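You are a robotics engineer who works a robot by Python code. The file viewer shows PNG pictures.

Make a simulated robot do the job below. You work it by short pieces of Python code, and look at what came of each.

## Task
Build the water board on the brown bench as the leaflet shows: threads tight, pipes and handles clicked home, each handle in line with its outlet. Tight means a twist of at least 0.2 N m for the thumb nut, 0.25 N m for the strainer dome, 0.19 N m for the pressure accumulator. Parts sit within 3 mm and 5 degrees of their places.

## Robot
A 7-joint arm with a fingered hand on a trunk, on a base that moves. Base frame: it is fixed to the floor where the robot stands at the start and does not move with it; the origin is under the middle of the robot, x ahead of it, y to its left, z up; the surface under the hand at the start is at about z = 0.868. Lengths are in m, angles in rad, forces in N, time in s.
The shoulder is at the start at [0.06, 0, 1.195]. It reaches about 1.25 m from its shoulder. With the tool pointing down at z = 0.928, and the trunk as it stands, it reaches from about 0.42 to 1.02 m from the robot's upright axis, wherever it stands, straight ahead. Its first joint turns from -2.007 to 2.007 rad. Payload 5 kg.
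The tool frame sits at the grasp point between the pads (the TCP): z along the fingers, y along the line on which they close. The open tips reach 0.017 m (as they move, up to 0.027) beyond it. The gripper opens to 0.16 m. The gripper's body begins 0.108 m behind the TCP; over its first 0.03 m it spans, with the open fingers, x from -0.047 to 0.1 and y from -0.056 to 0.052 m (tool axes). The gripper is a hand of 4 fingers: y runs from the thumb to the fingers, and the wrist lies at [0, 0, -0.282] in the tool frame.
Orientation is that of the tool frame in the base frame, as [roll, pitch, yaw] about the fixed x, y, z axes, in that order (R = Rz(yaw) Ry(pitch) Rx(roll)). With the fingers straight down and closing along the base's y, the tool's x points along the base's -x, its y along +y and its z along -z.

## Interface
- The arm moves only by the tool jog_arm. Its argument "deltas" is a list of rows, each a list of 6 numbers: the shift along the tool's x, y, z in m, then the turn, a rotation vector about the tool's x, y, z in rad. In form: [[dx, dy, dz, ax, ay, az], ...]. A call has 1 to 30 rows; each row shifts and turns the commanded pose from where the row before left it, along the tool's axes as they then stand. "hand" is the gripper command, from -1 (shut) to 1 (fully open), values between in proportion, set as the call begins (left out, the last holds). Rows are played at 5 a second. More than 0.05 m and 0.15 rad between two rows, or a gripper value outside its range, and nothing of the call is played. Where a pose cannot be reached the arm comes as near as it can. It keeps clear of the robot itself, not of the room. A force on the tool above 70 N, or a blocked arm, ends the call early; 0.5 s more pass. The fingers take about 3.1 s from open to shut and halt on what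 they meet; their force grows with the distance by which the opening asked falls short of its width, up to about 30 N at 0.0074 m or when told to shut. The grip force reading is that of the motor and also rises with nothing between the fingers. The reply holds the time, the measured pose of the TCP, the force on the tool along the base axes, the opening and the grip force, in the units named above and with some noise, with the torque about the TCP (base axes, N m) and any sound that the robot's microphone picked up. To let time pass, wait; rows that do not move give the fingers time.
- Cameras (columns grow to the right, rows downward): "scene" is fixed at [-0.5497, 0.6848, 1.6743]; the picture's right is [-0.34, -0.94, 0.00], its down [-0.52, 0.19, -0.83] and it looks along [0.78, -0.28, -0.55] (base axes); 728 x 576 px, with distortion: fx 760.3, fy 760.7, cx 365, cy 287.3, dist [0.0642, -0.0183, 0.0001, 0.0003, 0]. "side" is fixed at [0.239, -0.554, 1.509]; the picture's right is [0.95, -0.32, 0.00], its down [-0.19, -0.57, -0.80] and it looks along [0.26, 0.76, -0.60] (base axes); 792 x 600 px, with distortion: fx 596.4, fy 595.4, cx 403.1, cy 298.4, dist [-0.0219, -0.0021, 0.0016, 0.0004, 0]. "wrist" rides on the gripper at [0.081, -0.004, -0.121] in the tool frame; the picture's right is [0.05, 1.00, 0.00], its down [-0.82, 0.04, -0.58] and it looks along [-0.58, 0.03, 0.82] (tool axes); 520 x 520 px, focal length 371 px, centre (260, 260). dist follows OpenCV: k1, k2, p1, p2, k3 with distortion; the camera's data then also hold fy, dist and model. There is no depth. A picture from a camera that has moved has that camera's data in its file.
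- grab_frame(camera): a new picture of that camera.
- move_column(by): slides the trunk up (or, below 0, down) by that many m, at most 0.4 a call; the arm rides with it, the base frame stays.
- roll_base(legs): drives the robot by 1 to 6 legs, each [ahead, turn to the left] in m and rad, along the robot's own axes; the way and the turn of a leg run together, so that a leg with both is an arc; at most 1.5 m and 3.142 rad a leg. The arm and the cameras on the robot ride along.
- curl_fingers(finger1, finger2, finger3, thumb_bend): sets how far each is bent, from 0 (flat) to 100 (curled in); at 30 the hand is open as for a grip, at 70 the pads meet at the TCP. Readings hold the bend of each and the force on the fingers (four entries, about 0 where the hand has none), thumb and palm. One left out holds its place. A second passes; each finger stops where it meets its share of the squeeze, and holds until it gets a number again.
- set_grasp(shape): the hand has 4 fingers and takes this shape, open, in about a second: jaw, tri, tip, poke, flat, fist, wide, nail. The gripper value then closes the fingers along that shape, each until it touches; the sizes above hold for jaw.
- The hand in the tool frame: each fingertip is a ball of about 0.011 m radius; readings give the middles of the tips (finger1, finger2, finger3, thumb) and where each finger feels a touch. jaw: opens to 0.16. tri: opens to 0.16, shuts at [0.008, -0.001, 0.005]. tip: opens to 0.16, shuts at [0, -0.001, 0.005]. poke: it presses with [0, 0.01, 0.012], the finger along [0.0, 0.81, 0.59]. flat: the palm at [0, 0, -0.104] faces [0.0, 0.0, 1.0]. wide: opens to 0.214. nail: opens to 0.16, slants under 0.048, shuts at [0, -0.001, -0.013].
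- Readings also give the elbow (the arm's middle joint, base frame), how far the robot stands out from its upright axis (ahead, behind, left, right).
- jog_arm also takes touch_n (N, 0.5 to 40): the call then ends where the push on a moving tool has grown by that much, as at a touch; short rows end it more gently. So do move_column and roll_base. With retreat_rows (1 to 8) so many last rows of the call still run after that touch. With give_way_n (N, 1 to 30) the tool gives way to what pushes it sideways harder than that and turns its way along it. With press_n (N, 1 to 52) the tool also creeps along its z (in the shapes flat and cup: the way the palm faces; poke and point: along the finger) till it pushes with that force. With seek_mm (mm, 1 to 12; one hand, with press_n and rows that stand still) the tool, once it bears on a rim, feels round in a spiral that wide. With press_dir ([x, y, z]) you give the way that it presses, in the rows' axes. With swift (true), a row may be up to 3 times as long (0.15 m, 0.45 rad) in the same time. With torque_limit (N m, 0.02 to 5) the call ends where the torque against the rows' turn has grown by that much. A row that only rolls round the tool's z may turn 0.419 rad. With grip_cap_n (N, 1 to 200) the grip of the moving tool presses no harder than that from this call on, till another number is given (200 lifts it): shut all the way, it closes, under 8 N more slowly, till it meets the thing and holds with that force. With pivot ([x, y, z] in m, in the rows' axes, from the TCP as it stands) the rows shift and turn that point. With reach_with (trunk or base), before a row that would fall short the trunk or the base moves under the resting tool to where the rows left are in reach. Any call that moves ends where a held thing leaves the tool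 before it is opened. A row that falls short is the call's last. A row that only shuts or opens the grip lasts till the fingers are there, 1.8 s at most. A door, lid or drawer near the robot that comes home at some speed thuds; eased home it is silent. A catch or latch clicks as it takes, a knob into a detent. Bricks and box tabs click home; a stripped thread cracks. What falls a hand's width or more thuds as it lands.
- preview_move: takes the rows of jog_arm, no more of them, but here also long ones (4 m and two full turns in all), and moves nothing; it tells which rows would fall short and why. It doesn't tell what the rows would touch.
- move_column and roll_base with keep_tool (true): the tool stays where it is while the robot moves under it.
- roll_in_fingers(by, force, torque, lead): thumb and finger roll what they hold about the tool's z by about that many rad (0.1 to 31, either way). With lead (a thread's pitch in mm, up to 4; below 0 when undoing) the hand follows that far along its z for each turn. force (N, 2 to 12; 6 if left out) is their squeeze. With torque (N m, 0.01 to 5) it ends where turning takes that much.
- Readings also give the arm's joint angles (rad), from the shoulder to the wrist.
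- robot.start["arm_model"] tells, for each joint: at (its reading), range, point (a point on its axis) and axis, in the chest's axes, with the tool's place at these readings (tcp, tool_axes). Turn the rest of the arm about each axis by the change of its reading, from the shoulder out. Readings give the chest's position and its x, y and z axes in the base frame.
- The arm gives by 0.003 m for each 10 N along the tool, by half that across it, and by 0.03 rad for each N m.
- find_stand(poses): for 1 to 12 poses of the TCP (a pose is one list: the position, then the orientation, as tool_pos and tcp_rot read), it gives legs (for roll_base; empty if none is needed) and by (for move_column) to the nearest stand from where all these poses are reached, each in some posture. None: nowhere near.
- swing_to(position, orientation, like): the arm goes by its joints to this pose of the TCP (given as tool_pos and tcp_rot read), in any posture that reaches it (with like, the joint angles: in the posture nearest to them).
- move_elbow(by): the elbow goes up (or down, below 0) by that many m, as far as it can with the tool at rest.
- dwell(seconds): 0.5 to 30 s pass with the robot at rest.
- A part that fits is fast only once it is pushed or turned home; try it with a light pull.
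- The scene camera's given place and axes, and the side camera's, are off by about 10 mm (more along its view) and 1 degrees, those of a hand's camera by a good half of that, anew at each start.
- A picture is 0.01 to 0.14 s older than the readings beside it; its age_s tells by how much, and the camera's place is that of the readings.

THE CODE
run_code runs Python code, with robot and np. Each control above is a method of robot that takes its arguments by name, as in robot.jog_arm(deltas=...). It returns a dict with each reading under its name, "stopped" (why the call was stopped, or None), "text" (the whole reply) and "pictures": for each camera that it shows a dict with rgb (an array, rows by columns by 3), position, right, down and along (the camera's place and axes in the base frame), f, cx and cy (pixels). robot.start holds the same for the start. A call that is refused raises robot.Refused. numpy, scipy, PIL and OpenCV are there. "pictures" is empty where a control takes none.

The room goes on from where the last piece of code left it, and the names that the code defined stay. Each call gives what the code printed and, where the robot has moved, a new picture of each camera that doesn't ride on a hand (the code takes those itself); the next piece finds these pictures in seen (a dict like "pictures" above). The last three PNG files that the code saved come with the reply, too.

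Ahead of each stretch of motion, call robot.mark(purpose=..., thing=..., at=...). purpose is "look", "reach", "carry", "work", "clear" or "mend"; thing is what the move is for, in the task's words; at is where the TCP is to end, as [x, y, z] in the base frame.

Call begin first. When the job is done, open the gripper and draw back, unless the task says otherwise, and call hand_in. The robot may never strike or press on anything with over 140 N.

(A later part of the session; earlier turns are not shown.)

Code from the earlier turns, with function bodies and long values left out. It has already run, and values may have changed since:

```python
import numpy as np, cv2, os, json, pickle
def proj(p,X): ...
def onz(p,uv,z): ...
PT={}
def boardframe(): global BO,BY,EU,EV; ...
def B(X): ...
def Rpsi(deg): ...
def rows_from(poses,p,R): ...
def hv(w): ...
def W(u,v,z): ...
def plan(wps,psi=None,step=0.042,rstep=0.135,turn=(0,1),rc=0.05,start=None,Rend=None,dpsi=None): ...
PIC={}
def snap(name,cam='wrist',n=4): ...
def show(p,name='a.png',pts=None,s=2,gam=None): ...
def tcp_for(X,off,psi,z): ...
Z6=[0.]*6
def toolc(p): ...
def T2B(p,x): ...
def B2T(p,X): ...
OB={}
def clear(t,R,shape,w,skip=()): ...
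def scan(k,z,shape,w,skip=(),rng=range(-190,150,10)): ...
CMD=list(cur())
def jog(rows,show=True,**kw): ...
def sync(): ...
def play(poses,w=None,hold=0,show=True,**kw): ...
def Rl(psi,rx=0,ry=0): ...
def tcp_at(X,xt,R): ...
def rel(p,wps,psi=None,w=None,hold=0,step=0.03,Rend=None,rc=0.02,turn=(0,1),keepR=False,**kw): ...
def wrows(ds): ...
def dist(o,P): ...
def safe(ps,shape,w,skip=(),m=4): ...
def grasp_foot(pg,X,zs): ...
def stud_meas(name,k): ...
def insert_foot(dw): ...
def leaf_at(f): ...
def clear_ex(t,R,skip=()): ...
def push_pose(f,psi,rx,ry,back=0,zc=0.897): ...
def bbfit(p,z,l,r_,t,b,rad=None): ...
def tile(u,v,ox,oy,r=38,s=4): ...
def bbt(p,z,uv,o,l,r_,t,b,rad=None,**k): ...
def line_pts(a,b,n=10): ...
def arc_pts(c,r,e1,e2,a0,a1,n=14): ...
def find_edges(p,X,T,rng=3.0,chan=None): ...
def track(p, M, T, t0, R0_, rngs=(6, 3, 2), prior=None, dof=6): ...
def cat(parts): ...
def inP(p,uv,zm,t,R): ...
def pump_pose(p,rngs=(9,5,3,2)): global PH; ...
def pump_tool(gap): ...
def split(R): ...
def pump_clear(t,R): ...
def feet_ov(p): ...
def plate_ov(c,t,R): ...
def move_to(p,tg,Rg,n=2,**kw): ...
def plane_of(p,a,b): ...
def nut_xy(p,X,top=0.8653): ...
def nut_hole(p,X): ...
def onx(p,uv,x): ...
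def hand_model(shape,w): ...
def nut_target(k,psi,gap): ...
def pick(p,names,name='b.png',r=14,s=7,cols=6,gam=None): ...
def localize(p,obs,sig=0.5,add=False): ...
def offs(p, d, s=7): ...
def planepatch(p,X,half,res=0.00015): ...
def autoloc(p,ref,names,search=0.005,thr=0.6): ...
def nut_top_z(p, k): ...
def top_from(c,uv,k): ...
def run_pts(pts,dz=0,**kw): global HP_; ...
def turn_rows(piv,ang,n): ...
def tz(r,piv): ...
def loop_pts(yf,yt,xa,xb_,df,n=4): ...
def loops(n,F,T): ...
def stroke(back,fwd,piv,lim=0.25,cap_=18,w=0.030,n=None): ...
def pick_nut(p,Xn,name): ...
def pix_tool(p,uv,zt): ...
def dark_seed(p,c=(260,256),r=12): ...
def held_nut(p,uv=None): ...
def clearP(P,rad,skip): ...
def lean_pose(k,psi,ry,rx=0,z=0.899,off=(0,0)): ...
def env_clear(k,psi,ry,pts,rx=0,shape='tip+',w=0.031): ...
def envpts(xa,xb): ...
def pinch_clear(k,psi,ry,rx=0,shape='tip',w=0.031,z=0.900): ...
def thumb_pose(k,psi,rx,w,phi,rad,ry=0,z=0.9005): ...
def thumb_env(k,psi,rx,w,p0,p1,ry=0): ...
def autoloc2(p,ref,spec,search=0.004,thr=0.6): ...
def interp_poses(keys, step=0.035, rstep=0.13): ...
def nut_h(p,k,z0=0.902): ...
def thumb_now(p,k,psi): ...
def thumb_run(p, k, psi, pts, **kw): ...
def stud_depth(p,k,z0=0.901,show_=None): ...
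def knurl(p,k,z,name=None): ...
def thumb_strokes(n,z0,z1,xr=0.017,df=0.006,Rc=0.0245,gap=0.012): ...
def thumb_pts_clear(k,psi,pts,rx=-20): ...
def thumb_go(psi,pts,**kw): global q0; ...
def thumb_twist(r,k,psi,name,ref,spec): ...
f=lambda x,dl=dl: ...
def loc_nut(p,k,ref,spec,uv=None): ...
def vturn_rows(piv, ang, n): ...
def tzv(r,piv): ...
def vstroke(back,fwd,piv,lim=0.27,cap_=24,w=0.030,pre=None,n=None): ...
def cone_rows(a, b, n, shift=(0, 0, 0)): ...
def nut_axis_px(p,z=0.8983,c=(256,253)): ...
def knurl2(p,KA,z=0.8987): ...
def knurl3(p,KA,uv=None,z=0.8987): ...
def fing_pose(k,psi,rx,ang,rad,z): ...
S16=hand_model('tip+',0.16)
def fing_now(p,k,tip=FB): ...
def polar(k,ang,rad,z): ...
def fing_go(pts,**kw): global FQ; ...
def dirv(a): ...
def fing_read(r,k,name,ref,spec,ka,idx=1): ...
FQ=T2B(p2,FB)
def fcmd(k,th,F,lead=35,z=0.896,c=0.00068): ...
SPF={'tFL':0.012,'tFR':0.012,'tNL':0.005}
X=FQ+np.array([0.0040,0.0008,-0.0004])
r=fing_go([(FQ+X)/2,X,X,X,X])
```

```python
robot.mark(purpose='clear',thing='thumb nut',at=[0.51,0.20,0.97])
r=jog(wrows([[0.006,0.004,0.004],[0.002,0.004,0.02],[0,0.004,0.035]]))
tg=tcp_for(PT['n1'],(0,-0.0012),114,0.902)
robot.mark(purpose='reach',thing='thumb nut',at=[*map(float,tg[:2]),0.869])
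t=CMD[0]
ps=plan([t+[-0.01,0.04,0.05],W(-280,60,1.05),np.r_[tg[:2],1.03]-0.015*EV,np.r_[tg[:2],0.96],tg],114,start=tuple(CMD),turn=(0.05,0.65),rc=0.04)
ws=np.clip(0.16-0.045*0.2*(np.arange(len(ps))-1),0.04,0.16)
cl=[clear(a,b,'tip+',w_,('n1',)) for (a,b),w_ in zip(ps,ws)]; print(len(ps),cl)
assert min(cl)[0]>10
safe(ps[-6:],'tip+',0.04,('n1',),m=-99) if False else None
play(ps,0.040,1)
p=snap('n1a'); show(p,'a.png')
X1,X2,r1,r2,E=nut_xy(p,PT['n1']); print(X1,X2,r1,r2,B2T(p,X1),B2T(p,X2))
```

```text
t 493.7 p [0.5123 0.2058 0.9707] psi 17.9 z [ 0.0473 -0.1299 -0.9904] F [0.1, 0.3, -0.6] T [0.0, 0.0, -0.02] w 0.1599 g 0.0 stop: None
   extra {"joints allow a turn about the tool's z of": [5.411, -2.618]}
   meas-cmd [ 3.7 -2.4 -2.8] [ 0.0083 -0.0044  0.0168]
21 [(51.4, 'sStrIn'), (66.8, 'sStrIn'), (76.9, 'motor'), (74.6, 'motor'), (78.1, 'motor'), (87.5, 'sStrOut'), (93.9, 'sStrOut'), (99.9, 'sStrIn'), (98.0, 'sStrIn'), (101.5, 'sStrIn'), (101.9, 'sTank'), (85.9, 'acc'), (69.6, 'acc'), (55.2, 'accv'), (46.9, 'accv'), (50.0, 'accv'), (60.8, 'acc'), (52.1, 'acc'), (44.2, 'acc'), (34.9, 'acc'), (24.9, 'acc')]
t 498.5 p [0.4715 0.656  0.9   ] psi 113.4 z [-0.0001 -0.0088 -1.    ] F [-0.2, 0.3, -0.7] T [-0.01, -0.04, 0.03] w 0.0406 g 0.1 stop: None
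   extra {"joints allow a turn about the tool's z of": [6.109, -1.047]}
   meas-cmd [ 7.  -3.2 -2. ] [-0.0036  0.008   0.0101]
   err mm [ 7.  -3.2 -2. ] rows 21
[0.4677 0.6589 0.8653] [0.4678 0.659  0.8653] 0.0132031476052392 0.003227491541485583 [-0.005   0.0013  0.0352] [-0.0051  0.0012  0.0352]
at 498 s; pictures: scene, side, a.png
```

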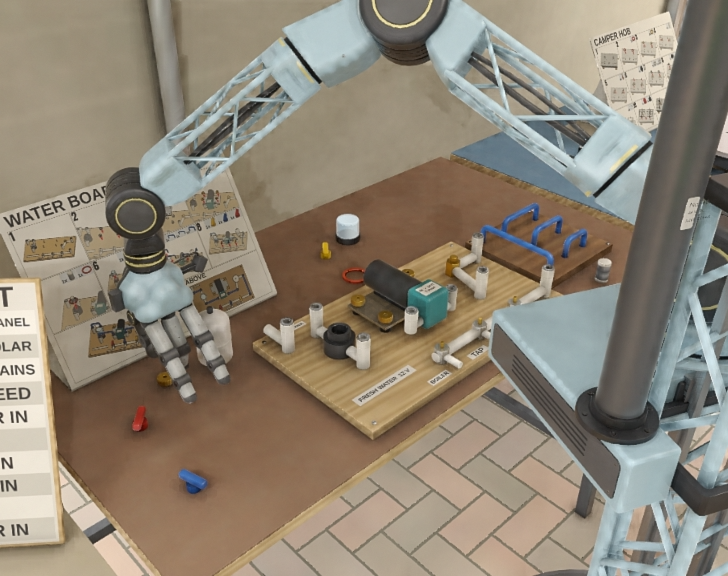

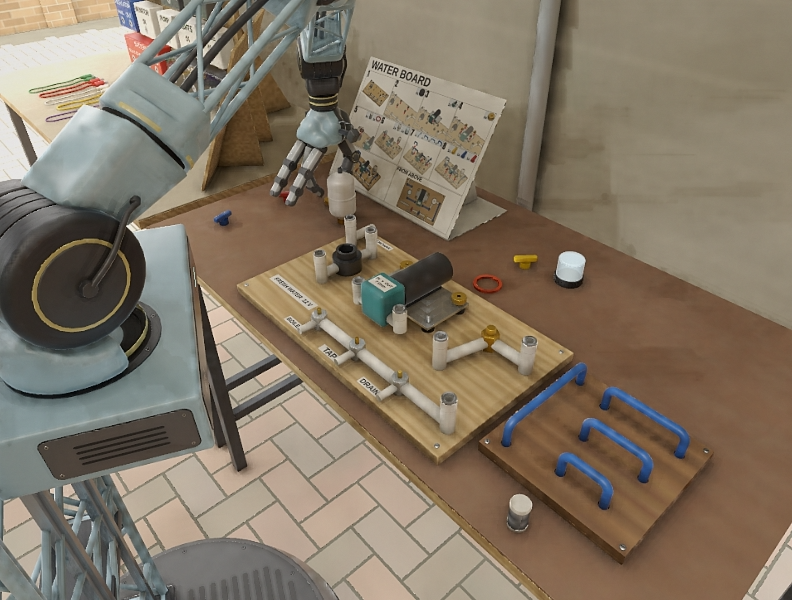

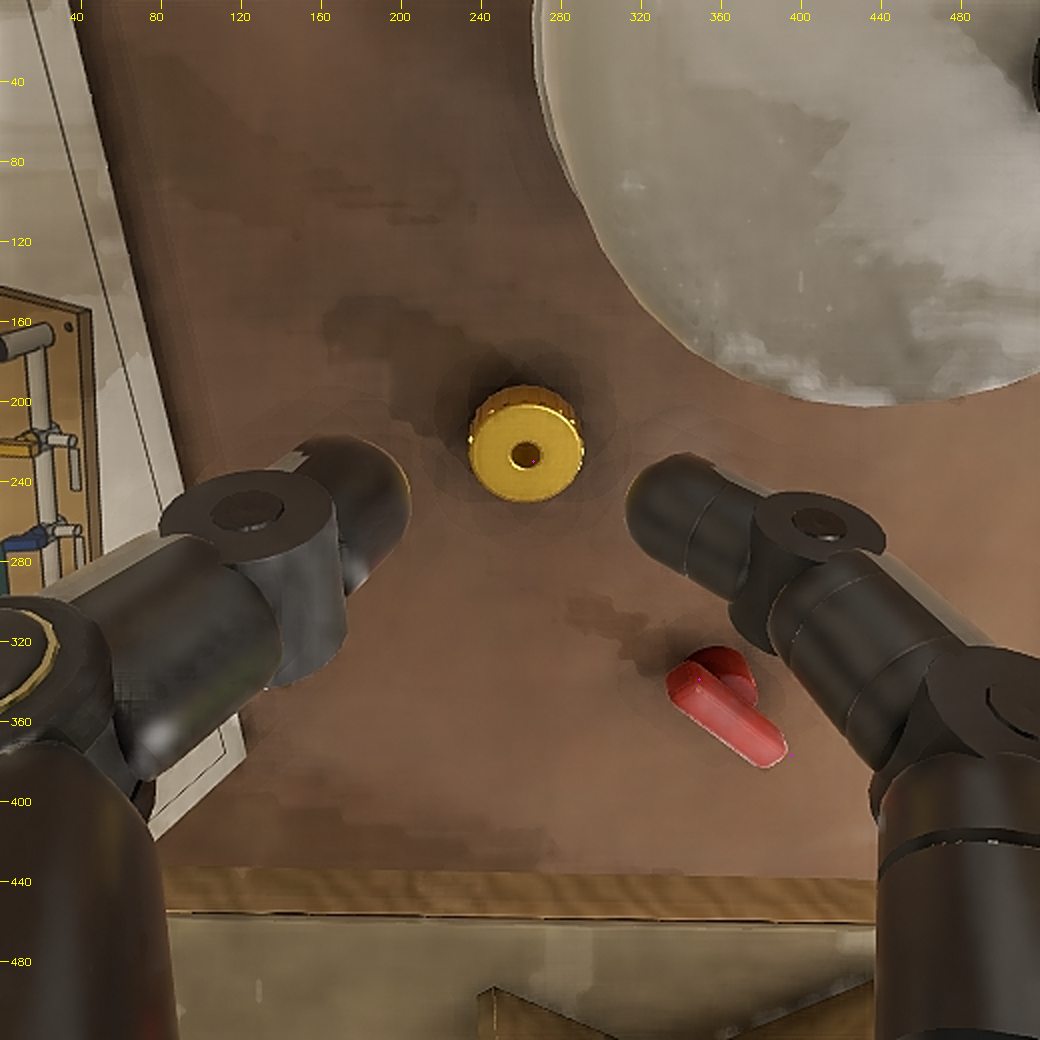

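```python
sync(); Xn=(X1+X2)/2
t,R=toolc(p); tg=tcp_at(Xn,[0,-0.0012,0],R); tg[2]=0.869
print('acc in tool at the end',np.round(R.T@(PT['acc']-tg)*1000,1),proj(p,PT['acc']),clear(tg,R,'tip',0.04,('n1',)))
assert clear(tg,R,'tip',0.04,('n1',))[0]>8
def pick_nut(p,Xn,name,g=0.8):
    t,R=toolc(p); tg=tcp_at(Xn,[0,-0.0012,0],R); tg[2]=0.8695; tg[:2]=t[:2]+(tg[:2]-t[:2])*g
    rel(p,[np.r_[tg[:2],0.884],tg],step=0.012,hold=1,keepR=True,rc=0.005)
    q=snap(name+'b'); Xh,E=nut_hole(q,onz(q,dark_seed(q),0.8653)); xt=B2T(q,Xh); print('nut in tool',np.round(xt*1000,1))
    return q,xt
q,xt=pick_nut(p,Xn,'n1')
d=np.clip(xt[:2]-[0,-0.0008],-0.003,0.003)*0.7
r=jog([[d[0],d[1],0,0,0,0]]+[Z6]*4,hand=-1,grip_cap_n=7)
print(r['finger forces'],r['bend'],r['gripper_width'])
q=snap('n1c'); xt=held_nut(q); print(np.round(xt*1000,1)); show(q,'a.png')
```

```text
acc in tool at the end [  83.    26.1 -106.9] [646.7712  40.9239] (13.3, 'acc')
t 499.7 p [0.4687 0.6585 0.8698] psi 113.3 z [ 0.0004 -0.0075 -1.    ] F [-0.2, 0.1, 0.2] T [0.01, 0.01, 0.01] w 0.0406 g 0.1 stop: None
   extra {'touch': [None, None, None, [-0.0069, -0.0369, 0.0191]], "joints allow a turn about the tool's z of": [6.109, -1.047]}
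   meas-cmd [ 0.6 -0.2  0.6] [ 0.001 -0.001  0.002]
   err mm [1.2 0.7 0.3]
nut in tool [-0.3  0.5  2.4]
t 502.2 p [0.4687 0.6586 0.8697] psi 113.4 z [-0.0003 -0.011  -0.9999] F [-0.9, 0.2, 0.3] T [0.01, 0.0, 0.01] w 0.0203 g 7.1 stop: None
   extra {'mean force': [0.27, -0.23, 0.34], 'touch': [None, [0.0007, 0.0123, 0.0061], None, [-0.0027, -0.0132, 0.0048]], "joints allow a turn about the tool's z of": [6.109, -1.047]}
   meas-cmd [1.4 0.1 0.3] [-0.0013  0.0022  0.0005]
[0.0, 5.9, 0.0, 0.1, 6.5, 0.0] [21.0, 65.0, 25.0, 65.0] 0.0203
  hole [-1.01 -0.71  3.4 ] 3.25 rim [-1.05 -0.61  3.4 ] 12.74
[-1.  -0.7  3.4]
at 502 s; pictures: scene, side, a.png
```

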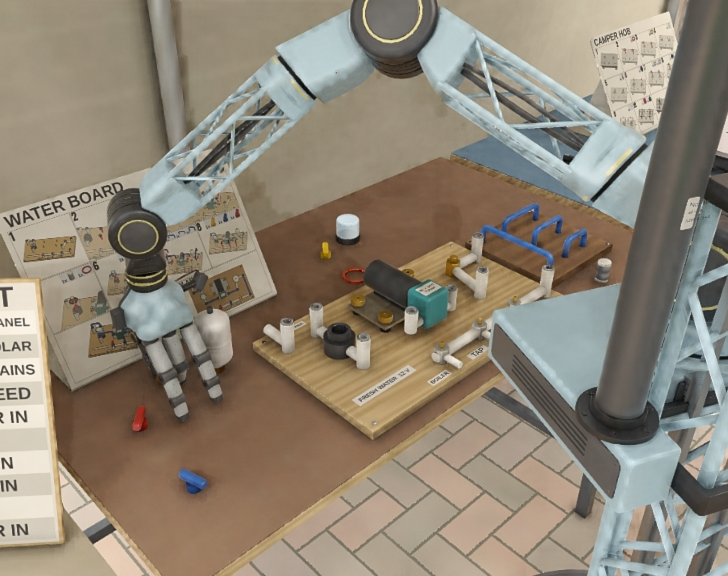

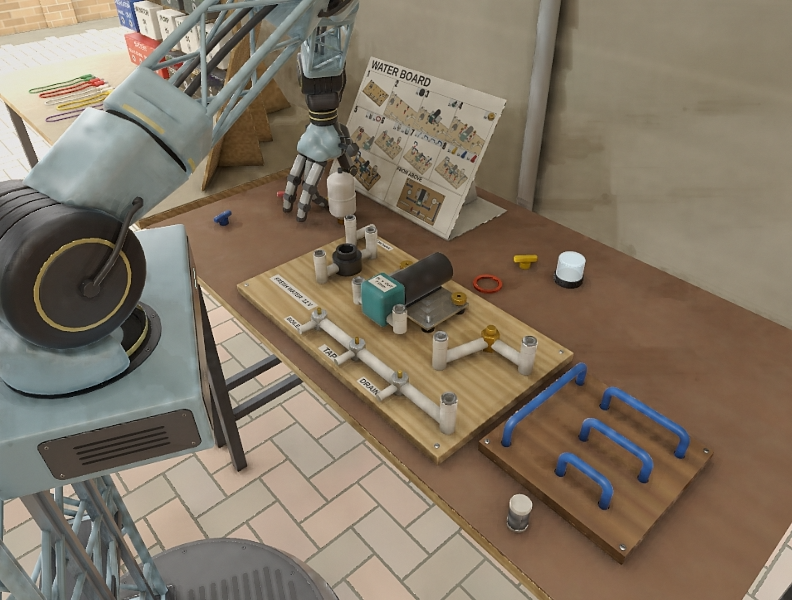

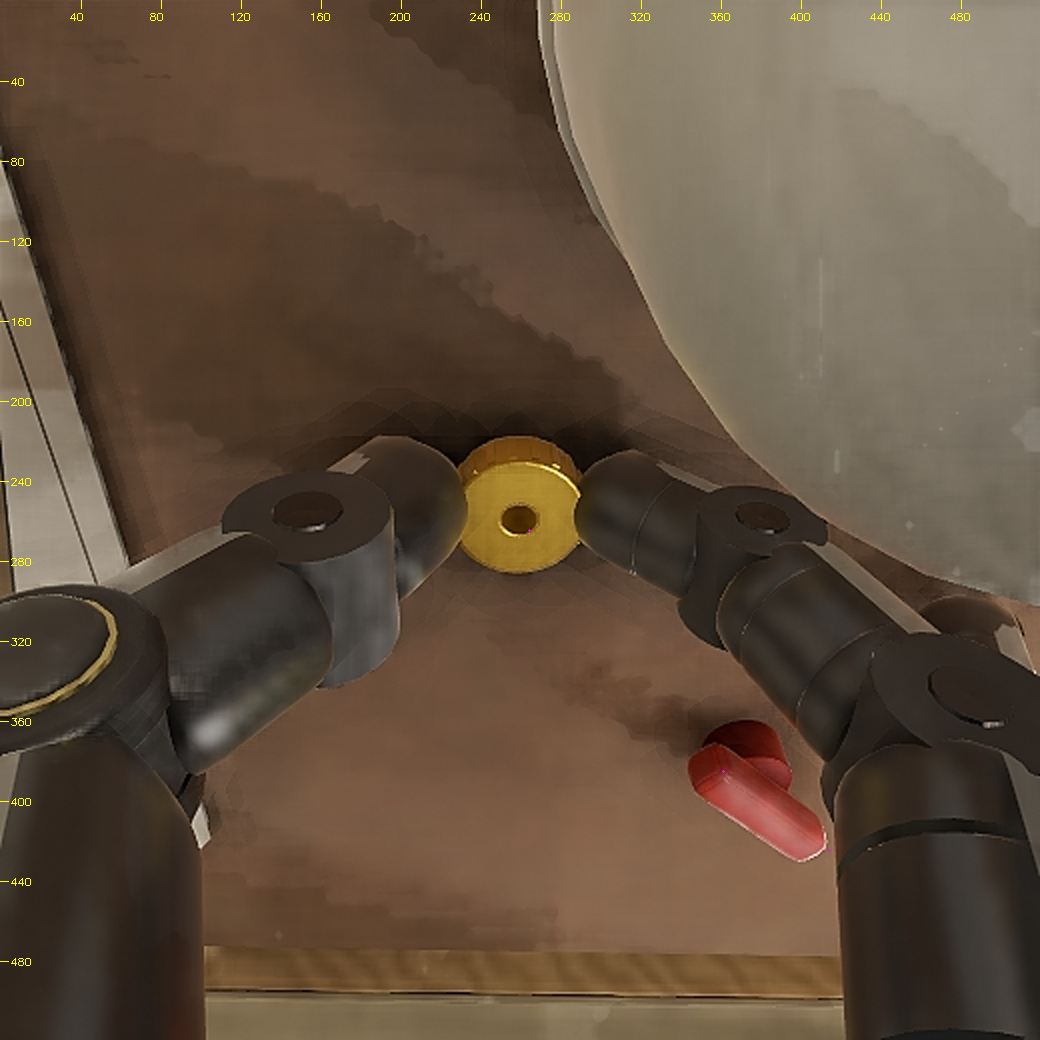

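```python
OB.pop('n1'); NB=np.array([xt[0],xt[1],0.0186])
OB['pR']=('cyl',np.array([51.0,-27.9]),11.5,929); OB['pL']=('cyl',np.array([-52.5,-27.9]),11.5,929)
for a in range(125,140,2):
    t_=nut_target('stNR',a,-0.007); print(a,clear(t_,Rpsi(a),'tip',0.022,('stNR','plate')),clear(t_,Rpsi(a),'tip',0.031,('stNR','plate')))
tg=nut_target('stNR',131,0.020)
robot.mark(purpose='carry',thing='thumb nut',at=[*map(float,tg[:2]),0.908])
t=CMD[0]
ps=plan([t+[0,0,0.15],W(-200,50,1.03),np.r_[tg[:2],1.01],tg],131,start=tuple(CMD),rc=0.045,step=0.042,turn=(0.3,0.8))
safe(ps,'tip',0.024,('stNR','plate'),m=6); print(len(ps))
print(robot.preview_move(deltas=[list(map(float,x)) for x in rows_from(ps,*CMD)][:30])['text'])
play(ps,None,2)
p=snap('n1d'); show(p,'a.png'); xt=held_nut(p)
```

```text
125 (2.1, 'pR') (1.8, 'pR')
127 (3.5, 'pR') (3.4, 'pR')
129 (5.0, 'pR') (5.0, 'pR')
131 (5.6, 'sAccIn') (5.6, 'sAccIn')
133 (2.5, 'sAccIn') (2.5, 'sAccIn')
135 (-0.6, 'sAccIn') (-0.6, 'sAccIn')
137 (-3.7, 'sAccIn') (-3.7, 'sAccIn')
139 (-6.8, 'sAccIn') (-6.8, 'sAccIn')
clearance (11.5, 'pR')
19
every row is in reach
fingertips at the last pose, as now bent (base frame): [[0.458, 0.057, 0.93], [0.5, 0.134, 0.926], [0.422, 0.106, 0.928], [0.532, 0.161, 0.928]]
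t 506.9 p [0.5145 0.1465 0.9345] psi 130.9 z [-0.0001  0.0026 -1.    ] F [-0.4, 0.5, -0.7] T [0.02, 0.01, 0.01] w 0.0203 g 7.1 stop: None
   extra {'mean force': [0.29, -0.46, -1.02], 'touch': [None, [0.0009, 0.0119, 0.0065], None, [-0.0004, -0.0125, 0.0041]], "joints allow a turn about the tool's z of": [6.283, -0.524]}
   meas-cmd [-0.7 -0.7  0.2] [ 0.0016 -0.002   0.0018]
   err mm [-0.7 -0.7  0.2] rows 19
  hole [-1.   -0.73  3.4 ] 3.24 rim [-1.   -0.64  3.4 ] 12.73
at 507 s; pictures: scene, side, a.png
```

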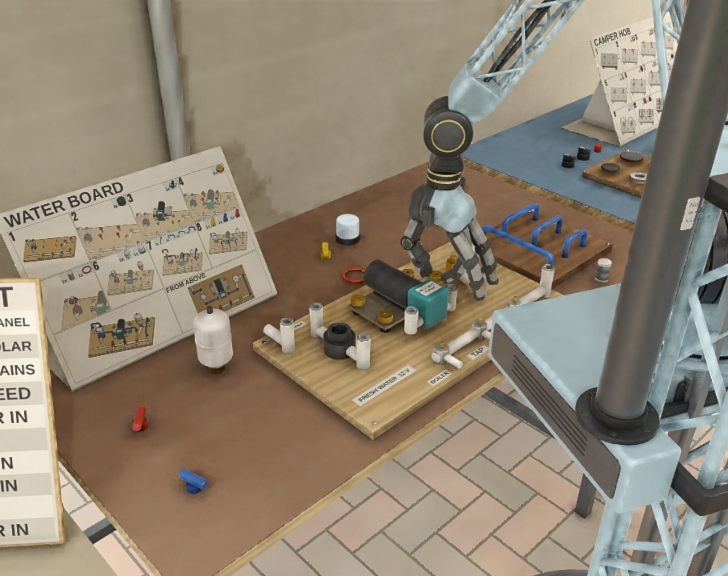

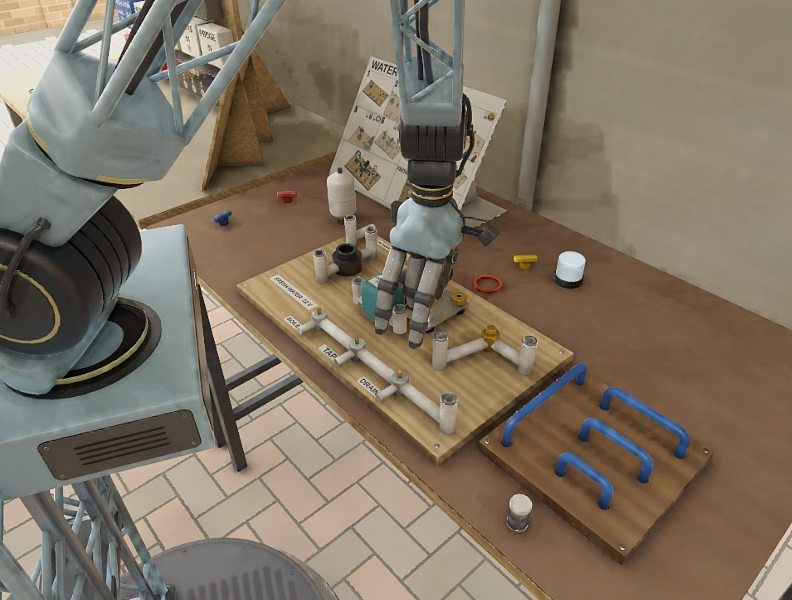

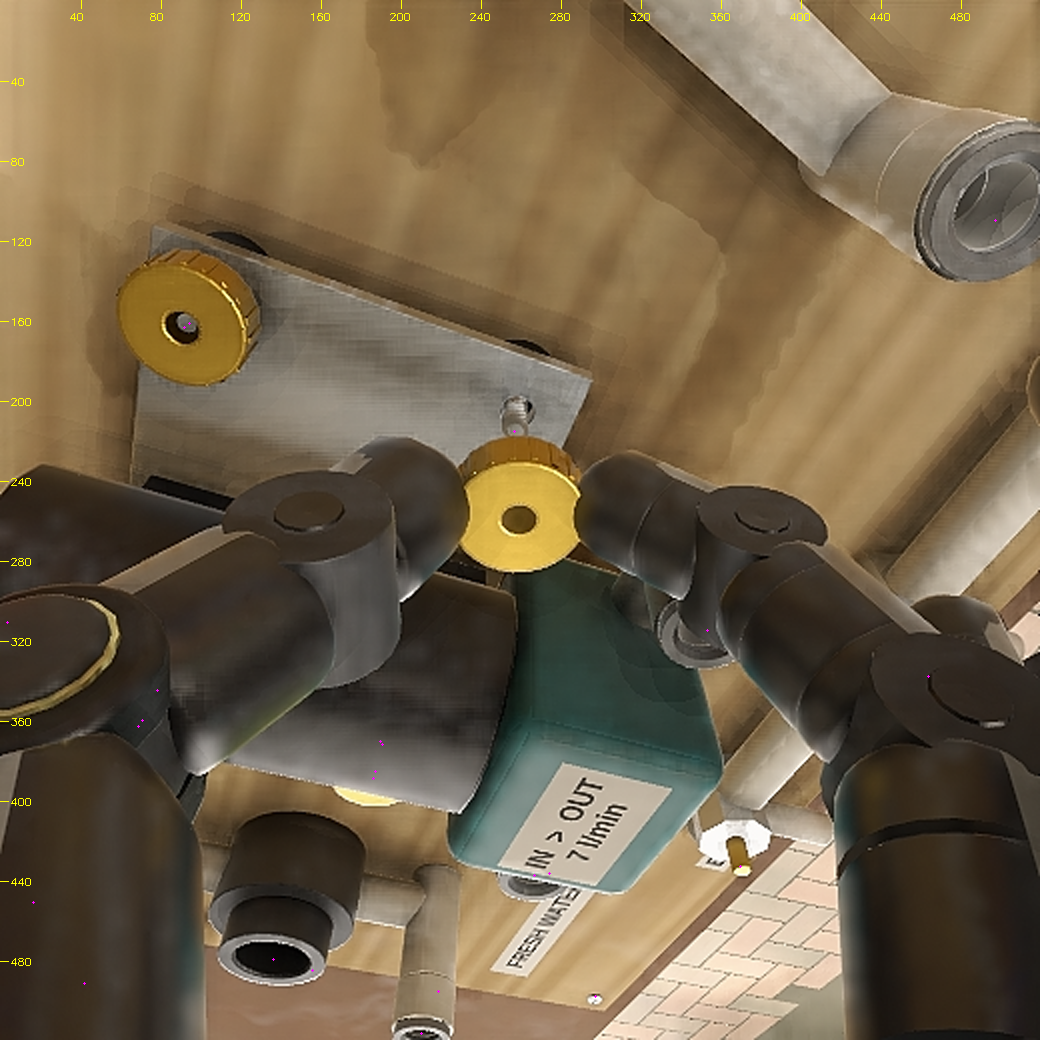

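```python
pick(p,['stNR','stFR','v1','bNL'],'a.png',r=14,s=10,cols=4)
```

```text
at 507 s; pictures: a.png
```

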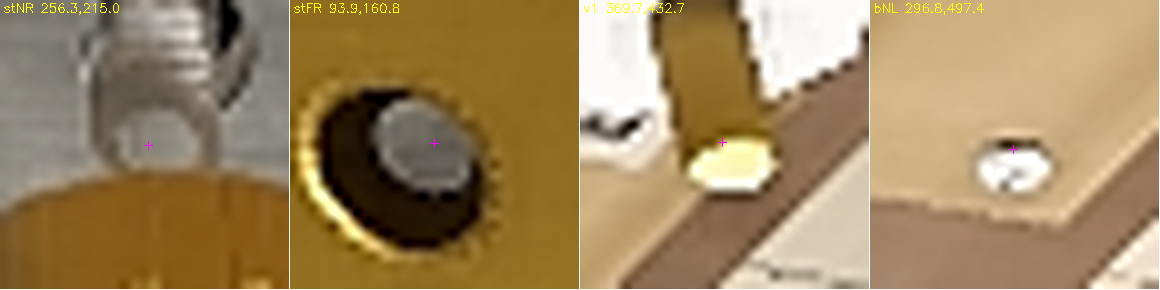

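```python
localize(p,offs(p,{'stNR':(9,1),'stFR':(-8,1),'v1':(9,22),'bNL':(1,19)},10))
Xs=onz(p,proj(p,PT['stNR'])*0+np.array([256.3+0.9,215.0+0.1]),0.8958); print((Xs-PT['stNR'])*1000)
PT['stNRl']=Xs
d=B2T(p,Xs)-np.r_[xt[:2],0.0183]; print(d*1000)
r=jog([[d[0]*0.4,d[1]*0.4,0.006,0,0,0],[d[0]*0.3,d[1]*0.3,0.006,0,0,0],[0,0,d[2]-0.015,0,0,0],Z6],touch_n=4)
SPR={'tFR':0.012,'v1':0.005,'str':0.02,'bNL':0.006}
p2=snap('n1e'); autoloc2(p2,p,SPR); xt=held_nut(p2)
print('stud',np.round(B2T(p2,Xs)*1000,1)); show(p2,'a.png')
```

```text
extra [-0.3 -0.2  1.4  1.5  0.1 -0.8] res [-0.3  0.4  0.1 -0.2  0.  -0.3  0.1 -0.1]
[ 0.0726 -0.2539  0.0214]
[ 1.075  -0.773  18.5714]
t 507.9 p [0.5157 0.1469 0.9166] psi 131.0 z [-0.0001  0.0026 -1.    ] F [-0.3, 1.0, -1.1] T [0.0, 0.01, 0.03] w 0.0203 g 7.0 stop: None
   extra {'touch': [None, [0.0009, 0.0121, 0.006], None, [-0.0016, -0.0118, 0.0046]], "joints allow a turn about the tool's z of": [6.283, -0.524]}
   meas-cmd [-0.2  0.  -2.2] [ 0.0012 -0.0015 -0.0007]
tFR 0.92 [0.7 0.3]; v1 0.48 [-0.9  0.9]; str 0.92 [-0.2  1.2]; bNL 0.83 [-0.9  1.3]; extra [0.5 0.2 0.7 0.4 0.  0.3] res [ 0.1  0.1 -0.2  0.   0.1 -0.2]
  hole [-1.01 -0.62  3.4 ] 3.36 rim [-1.01 -0.64  3.4 ] 12.71
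stud [-1.1 -0.9 19.9]
at 508 s; pictures: scene, side, a.png
```

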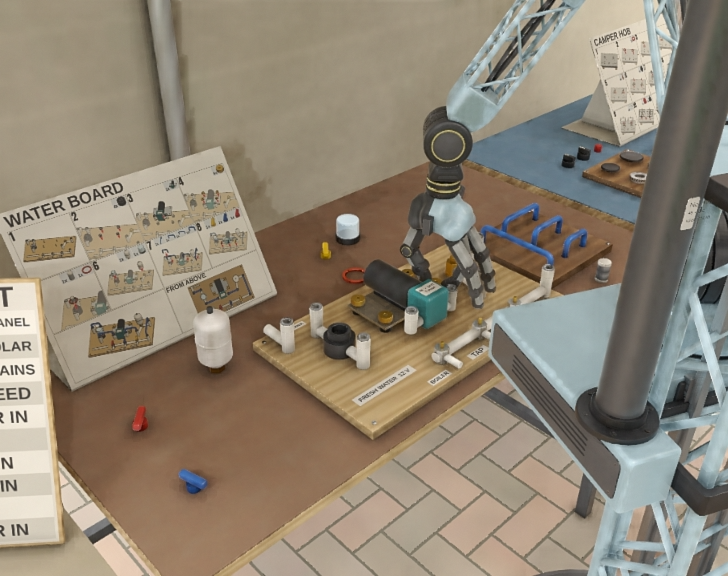

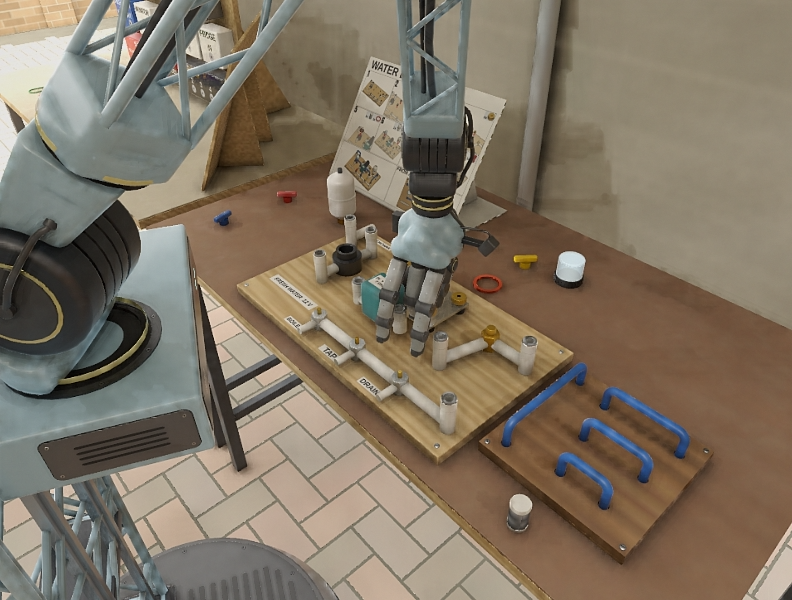

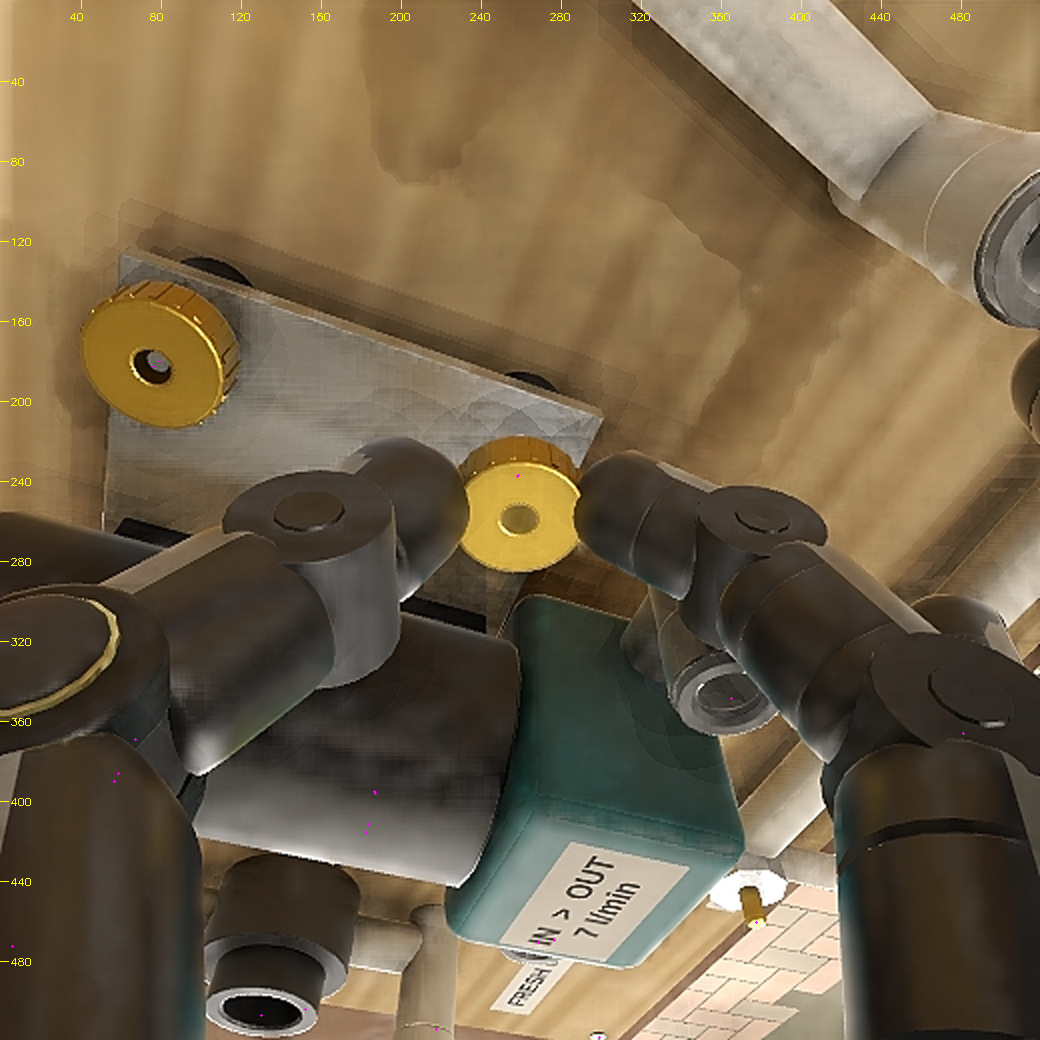

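```python
r=jog([[0,0,0.002,0,0,0]]*6,touch_n=2.5)
p4=snap('n1f'); autoloc2(p4,p2,{'tFR':0.012,'str':0.02,'pR2':0.011}); xt=held_nut(p4)
print('stud',np.round(B2T(p4,PT['stNR'])*1000,1),'top',top_from(p4,proj(p4,T2B(p4,xt)),'stNR'))
show(p4,'a.png')
for rx in (6,10,14):
    for psi in (140,150,158):
        out=[clearP((lambda t,R:t+(S16[:,:3]/1000)@R.T)(*fing_pose('stNR',psi,rx,a,rad,0.8965)),S16[:,3],('stNR','plate','board')) for a in (350,330,310,290,270,250,235) for rad in (0.033,0.014)]
        print(rx,psi,min(out),[o[0] for o in out])
```

```text
t 509.8 p [0.5167 0.1469 0.9087] psi 130.9 z [-0.0001  0.0026 -1.    ] F [-1.0, 0.7, -0.1] T [-0.01, -0.02, -0.03] w 0.0203 g 7.4 stop: stopped in row 6: the force on the tool changed by as much as was asked; the commanded pose now lies on the row's line, as far along as the tool got
   extra {'touch': [None, [0.0011, 0.012, 0.0063], None, [-0.0008, -0.0116, 0.0046]], "joints allow a turn about the tool's z of": [6.283, -0.524], 'stopped in row 6': "the force on the tool changed by as much as was asked; the commanded pose now lies on the row's line, as far along as the tool got"}
   meas-cmd [0.9 0.  2.5] [ 0.0009 -0.0011  0.0015]
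tFR 0.92 [0. 0.]; str 0.64 [-1.5  2.7]; pR2 0.51 [-1.5 -0.2]; extra [-0.4  0.   0.7  1.5  0.3 -0.2] res [-0.1  0.1  0.1 -0.2]
  hole [-1.14 -0.73  3.4 ] 3.64 rim [-1.15 -0.69  3.4 ] 12.56
stud [-1.9 -1.5 11.3] top (np.float64(0.9027171997521536), array([-0.6, -0.6]))
6 140 (-16.4, 'pR') [15.2, -3.8, 15.2, -3.8, 12.1, -4.4, 4.8, -5.6, -6.3, -9.2, -12.6, -13.2, -9.0, -16.4]
6 150 (-9.6, 'pR') [17.3, 1.1, 15.0, 2.3, 11.9, 1.1, 10.9, -0.9, 1.4, -3.6, -7.3, -6.8, -8.0, -9.6]
6 158 (-6.8, 'pR') [13.6, 5.6, 11.8, 6.0, 12.1, 5.0, 11.0, 2.3, 7.8, -0.9, -1.4, -4.5, -3.9, -6.8]
10 140 (-15.6, 'pR') [14.7, -4.2, 12.7, -4.0, 9.5, -4.3, 3.8, -5.9, -7.3, -9.1, -13.6, -12.7, -9.6, -15.6]
10 150 (-9.1, 'sAccIn') [16.1, 1.1, 12.3, 2.1, 9.2, 1.2, 8.2, -0.7, 0.5, -4.2, -8.3, -7.7, -9.1, -9.0]
10 158 (-7.0, 'pR') [12.1, 5.6, 10.4, 6.2, 9.4, 4.7, 8.3, 2.4, 7.0, -0.7, -2.2, -4.3, -4.9, -7.0]
14 140 (-14.6, 'pR') [14.3, -4.6, 10.2, -4.2, 6.8, -4.3, 3.1, -6.0, -8.1, -8.9, -14.4, -12.1, -10.1, -14.6]
14 150 (-10.4, 'pR') [15.2, 1.1, 9.8, 2.0, 6.5, 1.4, 5.6, -1.1, -0.1, -4.4, -9.1, -8.1, -9.9, -10.4]
14 158 (-6.4, 'pR') [10.8, 5.7, 9.3, 5.9, 6.7, 4.7, 5.6, 2.8, 5.6, -0.0, -2.9, -3.5, -5.8, -6.4]
at 510 s; pictures: scene, side, a.png
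```

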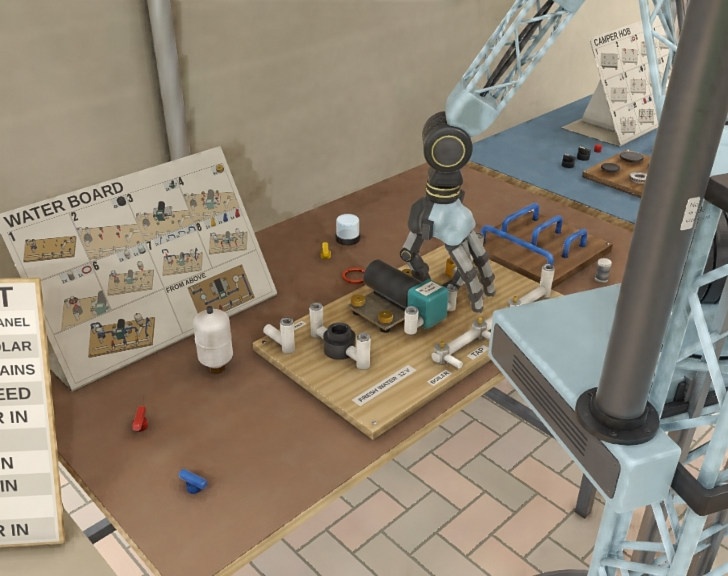

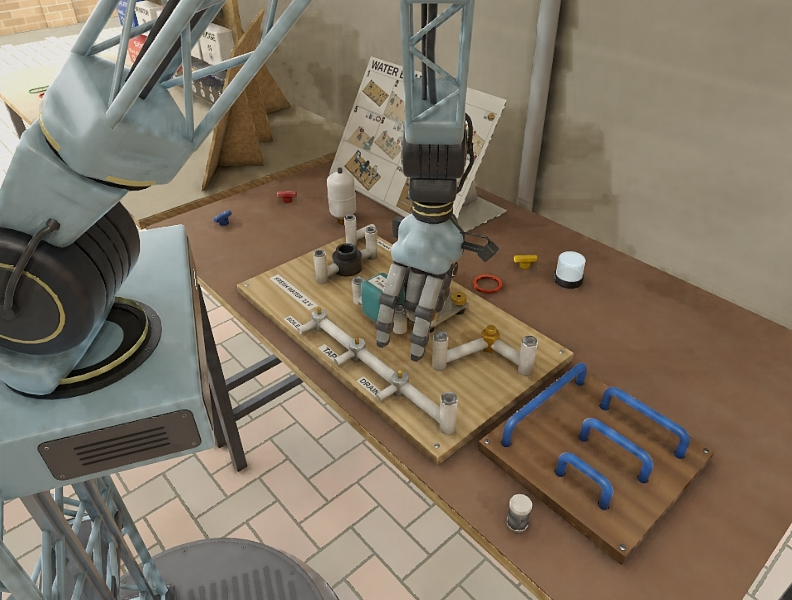

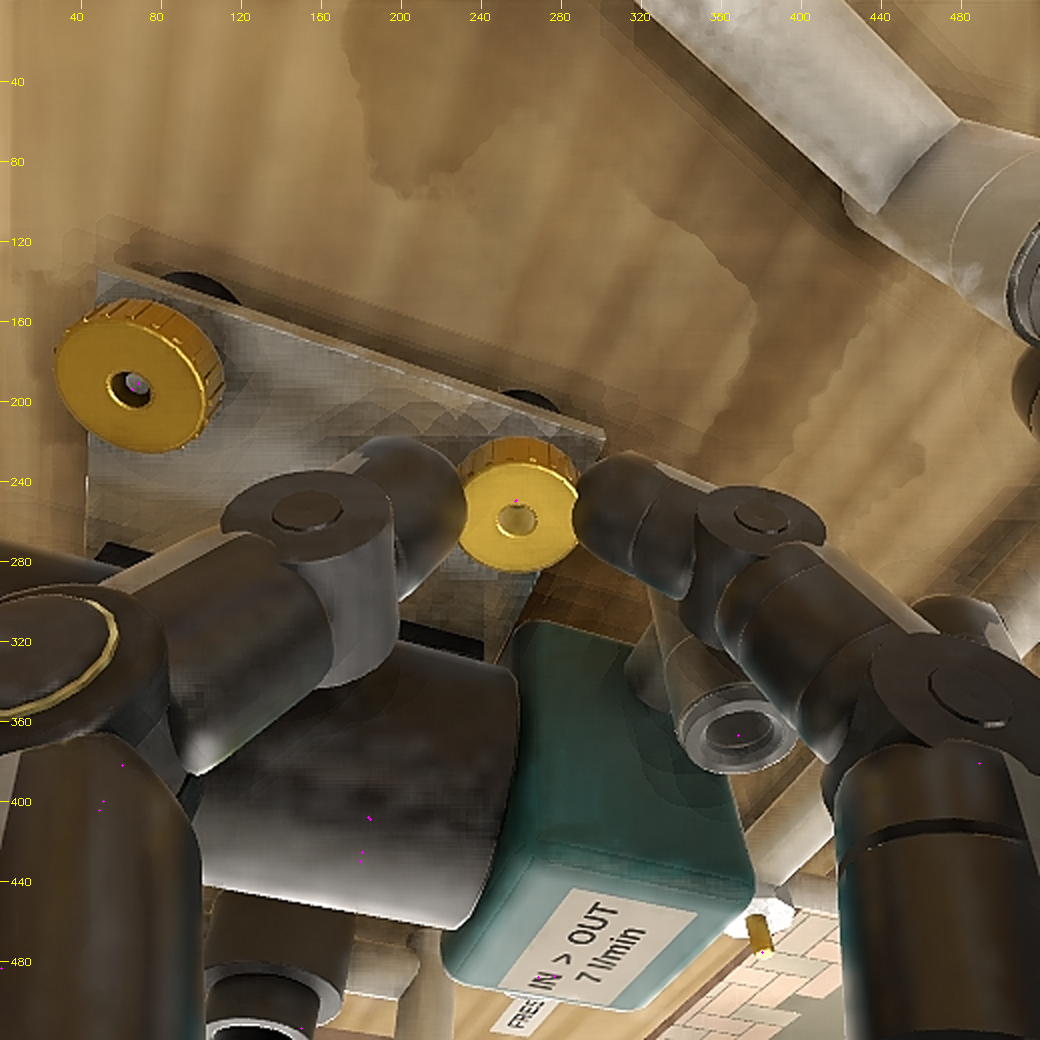

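```python
robot.mark(purpose='work',thing='thumb nut',at=[*map(float,PT['stNR'][:2]),0.908])
PSI=28; RX=-10
pts=thumb_strokes(1,0.8995,0.8995,xr=0.018,df=0.008); print(thumb_pts_clear('stNR',PSI,pts,RX))
tH,RH=thumb_pose('stNR',PSI,RX,0.16,0,0.036,z=0.908)
piv=np.r_[xt[:2]]
rows=[np.r_[x[:2],0.0005,x[3:]] for x in turn_rows(piv,0.07,2)]
t,R=CMD
lift=[(t+[0,0,0.008],R),(t+np.array([0,0,0.028])+0.002*EU,R),(t+np.array([0,0,0.054])+0.004*EU,R)]
keys=[lift[-1],(lift[-1][0]*0.6+tH*0.4+[0,0,0.034],Rl(80,-5)),(tH+[0,0,0.052],RH),(tH+[0,0,0.010],RH)]
ps=interp_poses(keys,step=0.02,rstep=0.135); print(len(ps))
for lag,sp in ((0,0.055),(2,0.045)):
    ws=np.clip(0.031+sp*0.2*(np.arange(len(ps))+1-lag),0.031,0.16)
    cl=[clear(a,b,'tip+',w_,('plate',)) for (a,b),w_ in zip(ps,ws)]; print([c[0] for c in cl],min(cl))
    assert min(cl)[0]>5
r=jog(rows,torque_limit=0.2); print('tz',tz(r,piv))
robot.mark(purpose='reach',thing='thumb nut',at=[*map(float,tH)])
r=jog([Z6]*2+rows_from(lift,*CMD),hand=hv(0.031))
r=play(ps,0.16,1)
p5=snap('n1g'); show(p5,'a.png')
```

```text
[(23.8, 'stNL'), (24.7, 'sStrOut'), (26.0, 'stNL'), (25.7, 'stNL'), (26.3, 'sStrOut'), (15.9, 'pR'), (15.4, 'pL'), (24.3, 'pL')]
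17
[26.0, 26.0, 27.4, 22.9, 20.4, 21.6, 23.7, 25.1, 26.4, 27.9, 33.9, 43.0, 49.0, 51.5, 45.4, 34.9, 25.9] (20.4, 'head')
[27.5, 28.6, 27.4, 23.8, 21.2, 20.8, 22.4, 23.4, 24.5, 25.6, 26.8, 31.2, 37.9, 44.1, 44.4, 34.1, 25.9] (20.8, 'head')
t 510.5 p [0.5157 0.146  0.9064] psi 127.2 z [-0.0005  0.0034 -1.    ] F [-0.7, -1.2, 3.5] T [0.0, -0.02, 0.03] w 0.0203 g 7.4 stop: None
   extra {'touch': [None, [0.0009, 0.0114, 0.0057], None, [-0.0008, -0.012, 0.004]], "joints allow a turn about the tool's z of": [6.283, -0.698]}
   meas-cmd [-0.9 -0.9 -1.3] [ 0.0001 -0.0009 -0.005 ]
tz 0.02889431061126039
t 512.8 p [0.5172 0.1422 0.9627] psi 130.8 z [ 0.0004  0.0004 -1.    ] F [0.0, 0.4, 0.6] T [0.0, -0.01, 0.02] w 0.0305 g 0.1 stop: None
   extra {"joints allow a turn about the tool's z of": [6.283, -0.524]}
   meas-cmd [-1.1 -1.   0. ] [-0.001  0.002  0.002]
t 516.8 p [0.4897 0.196  0.9375] psi 28.0 z [-0.0755  0.1488 -0.986 ] F [0.8, -0.6, 0.1] T [0.02, 0.01, 0.0] w 0.1599 g 0.1 stop: None
   extra {"joints allow a turn about the tool's z of": [5.76, -2.443]}
   meas-cmd [ 0.5 -0.9 -0.6] [ 0.0069 -0.0031  0.0006]
   err mm [ 0.5 -0.9 -0.6] rows 17
at 517 s; pictures: scene, side, a.png
```

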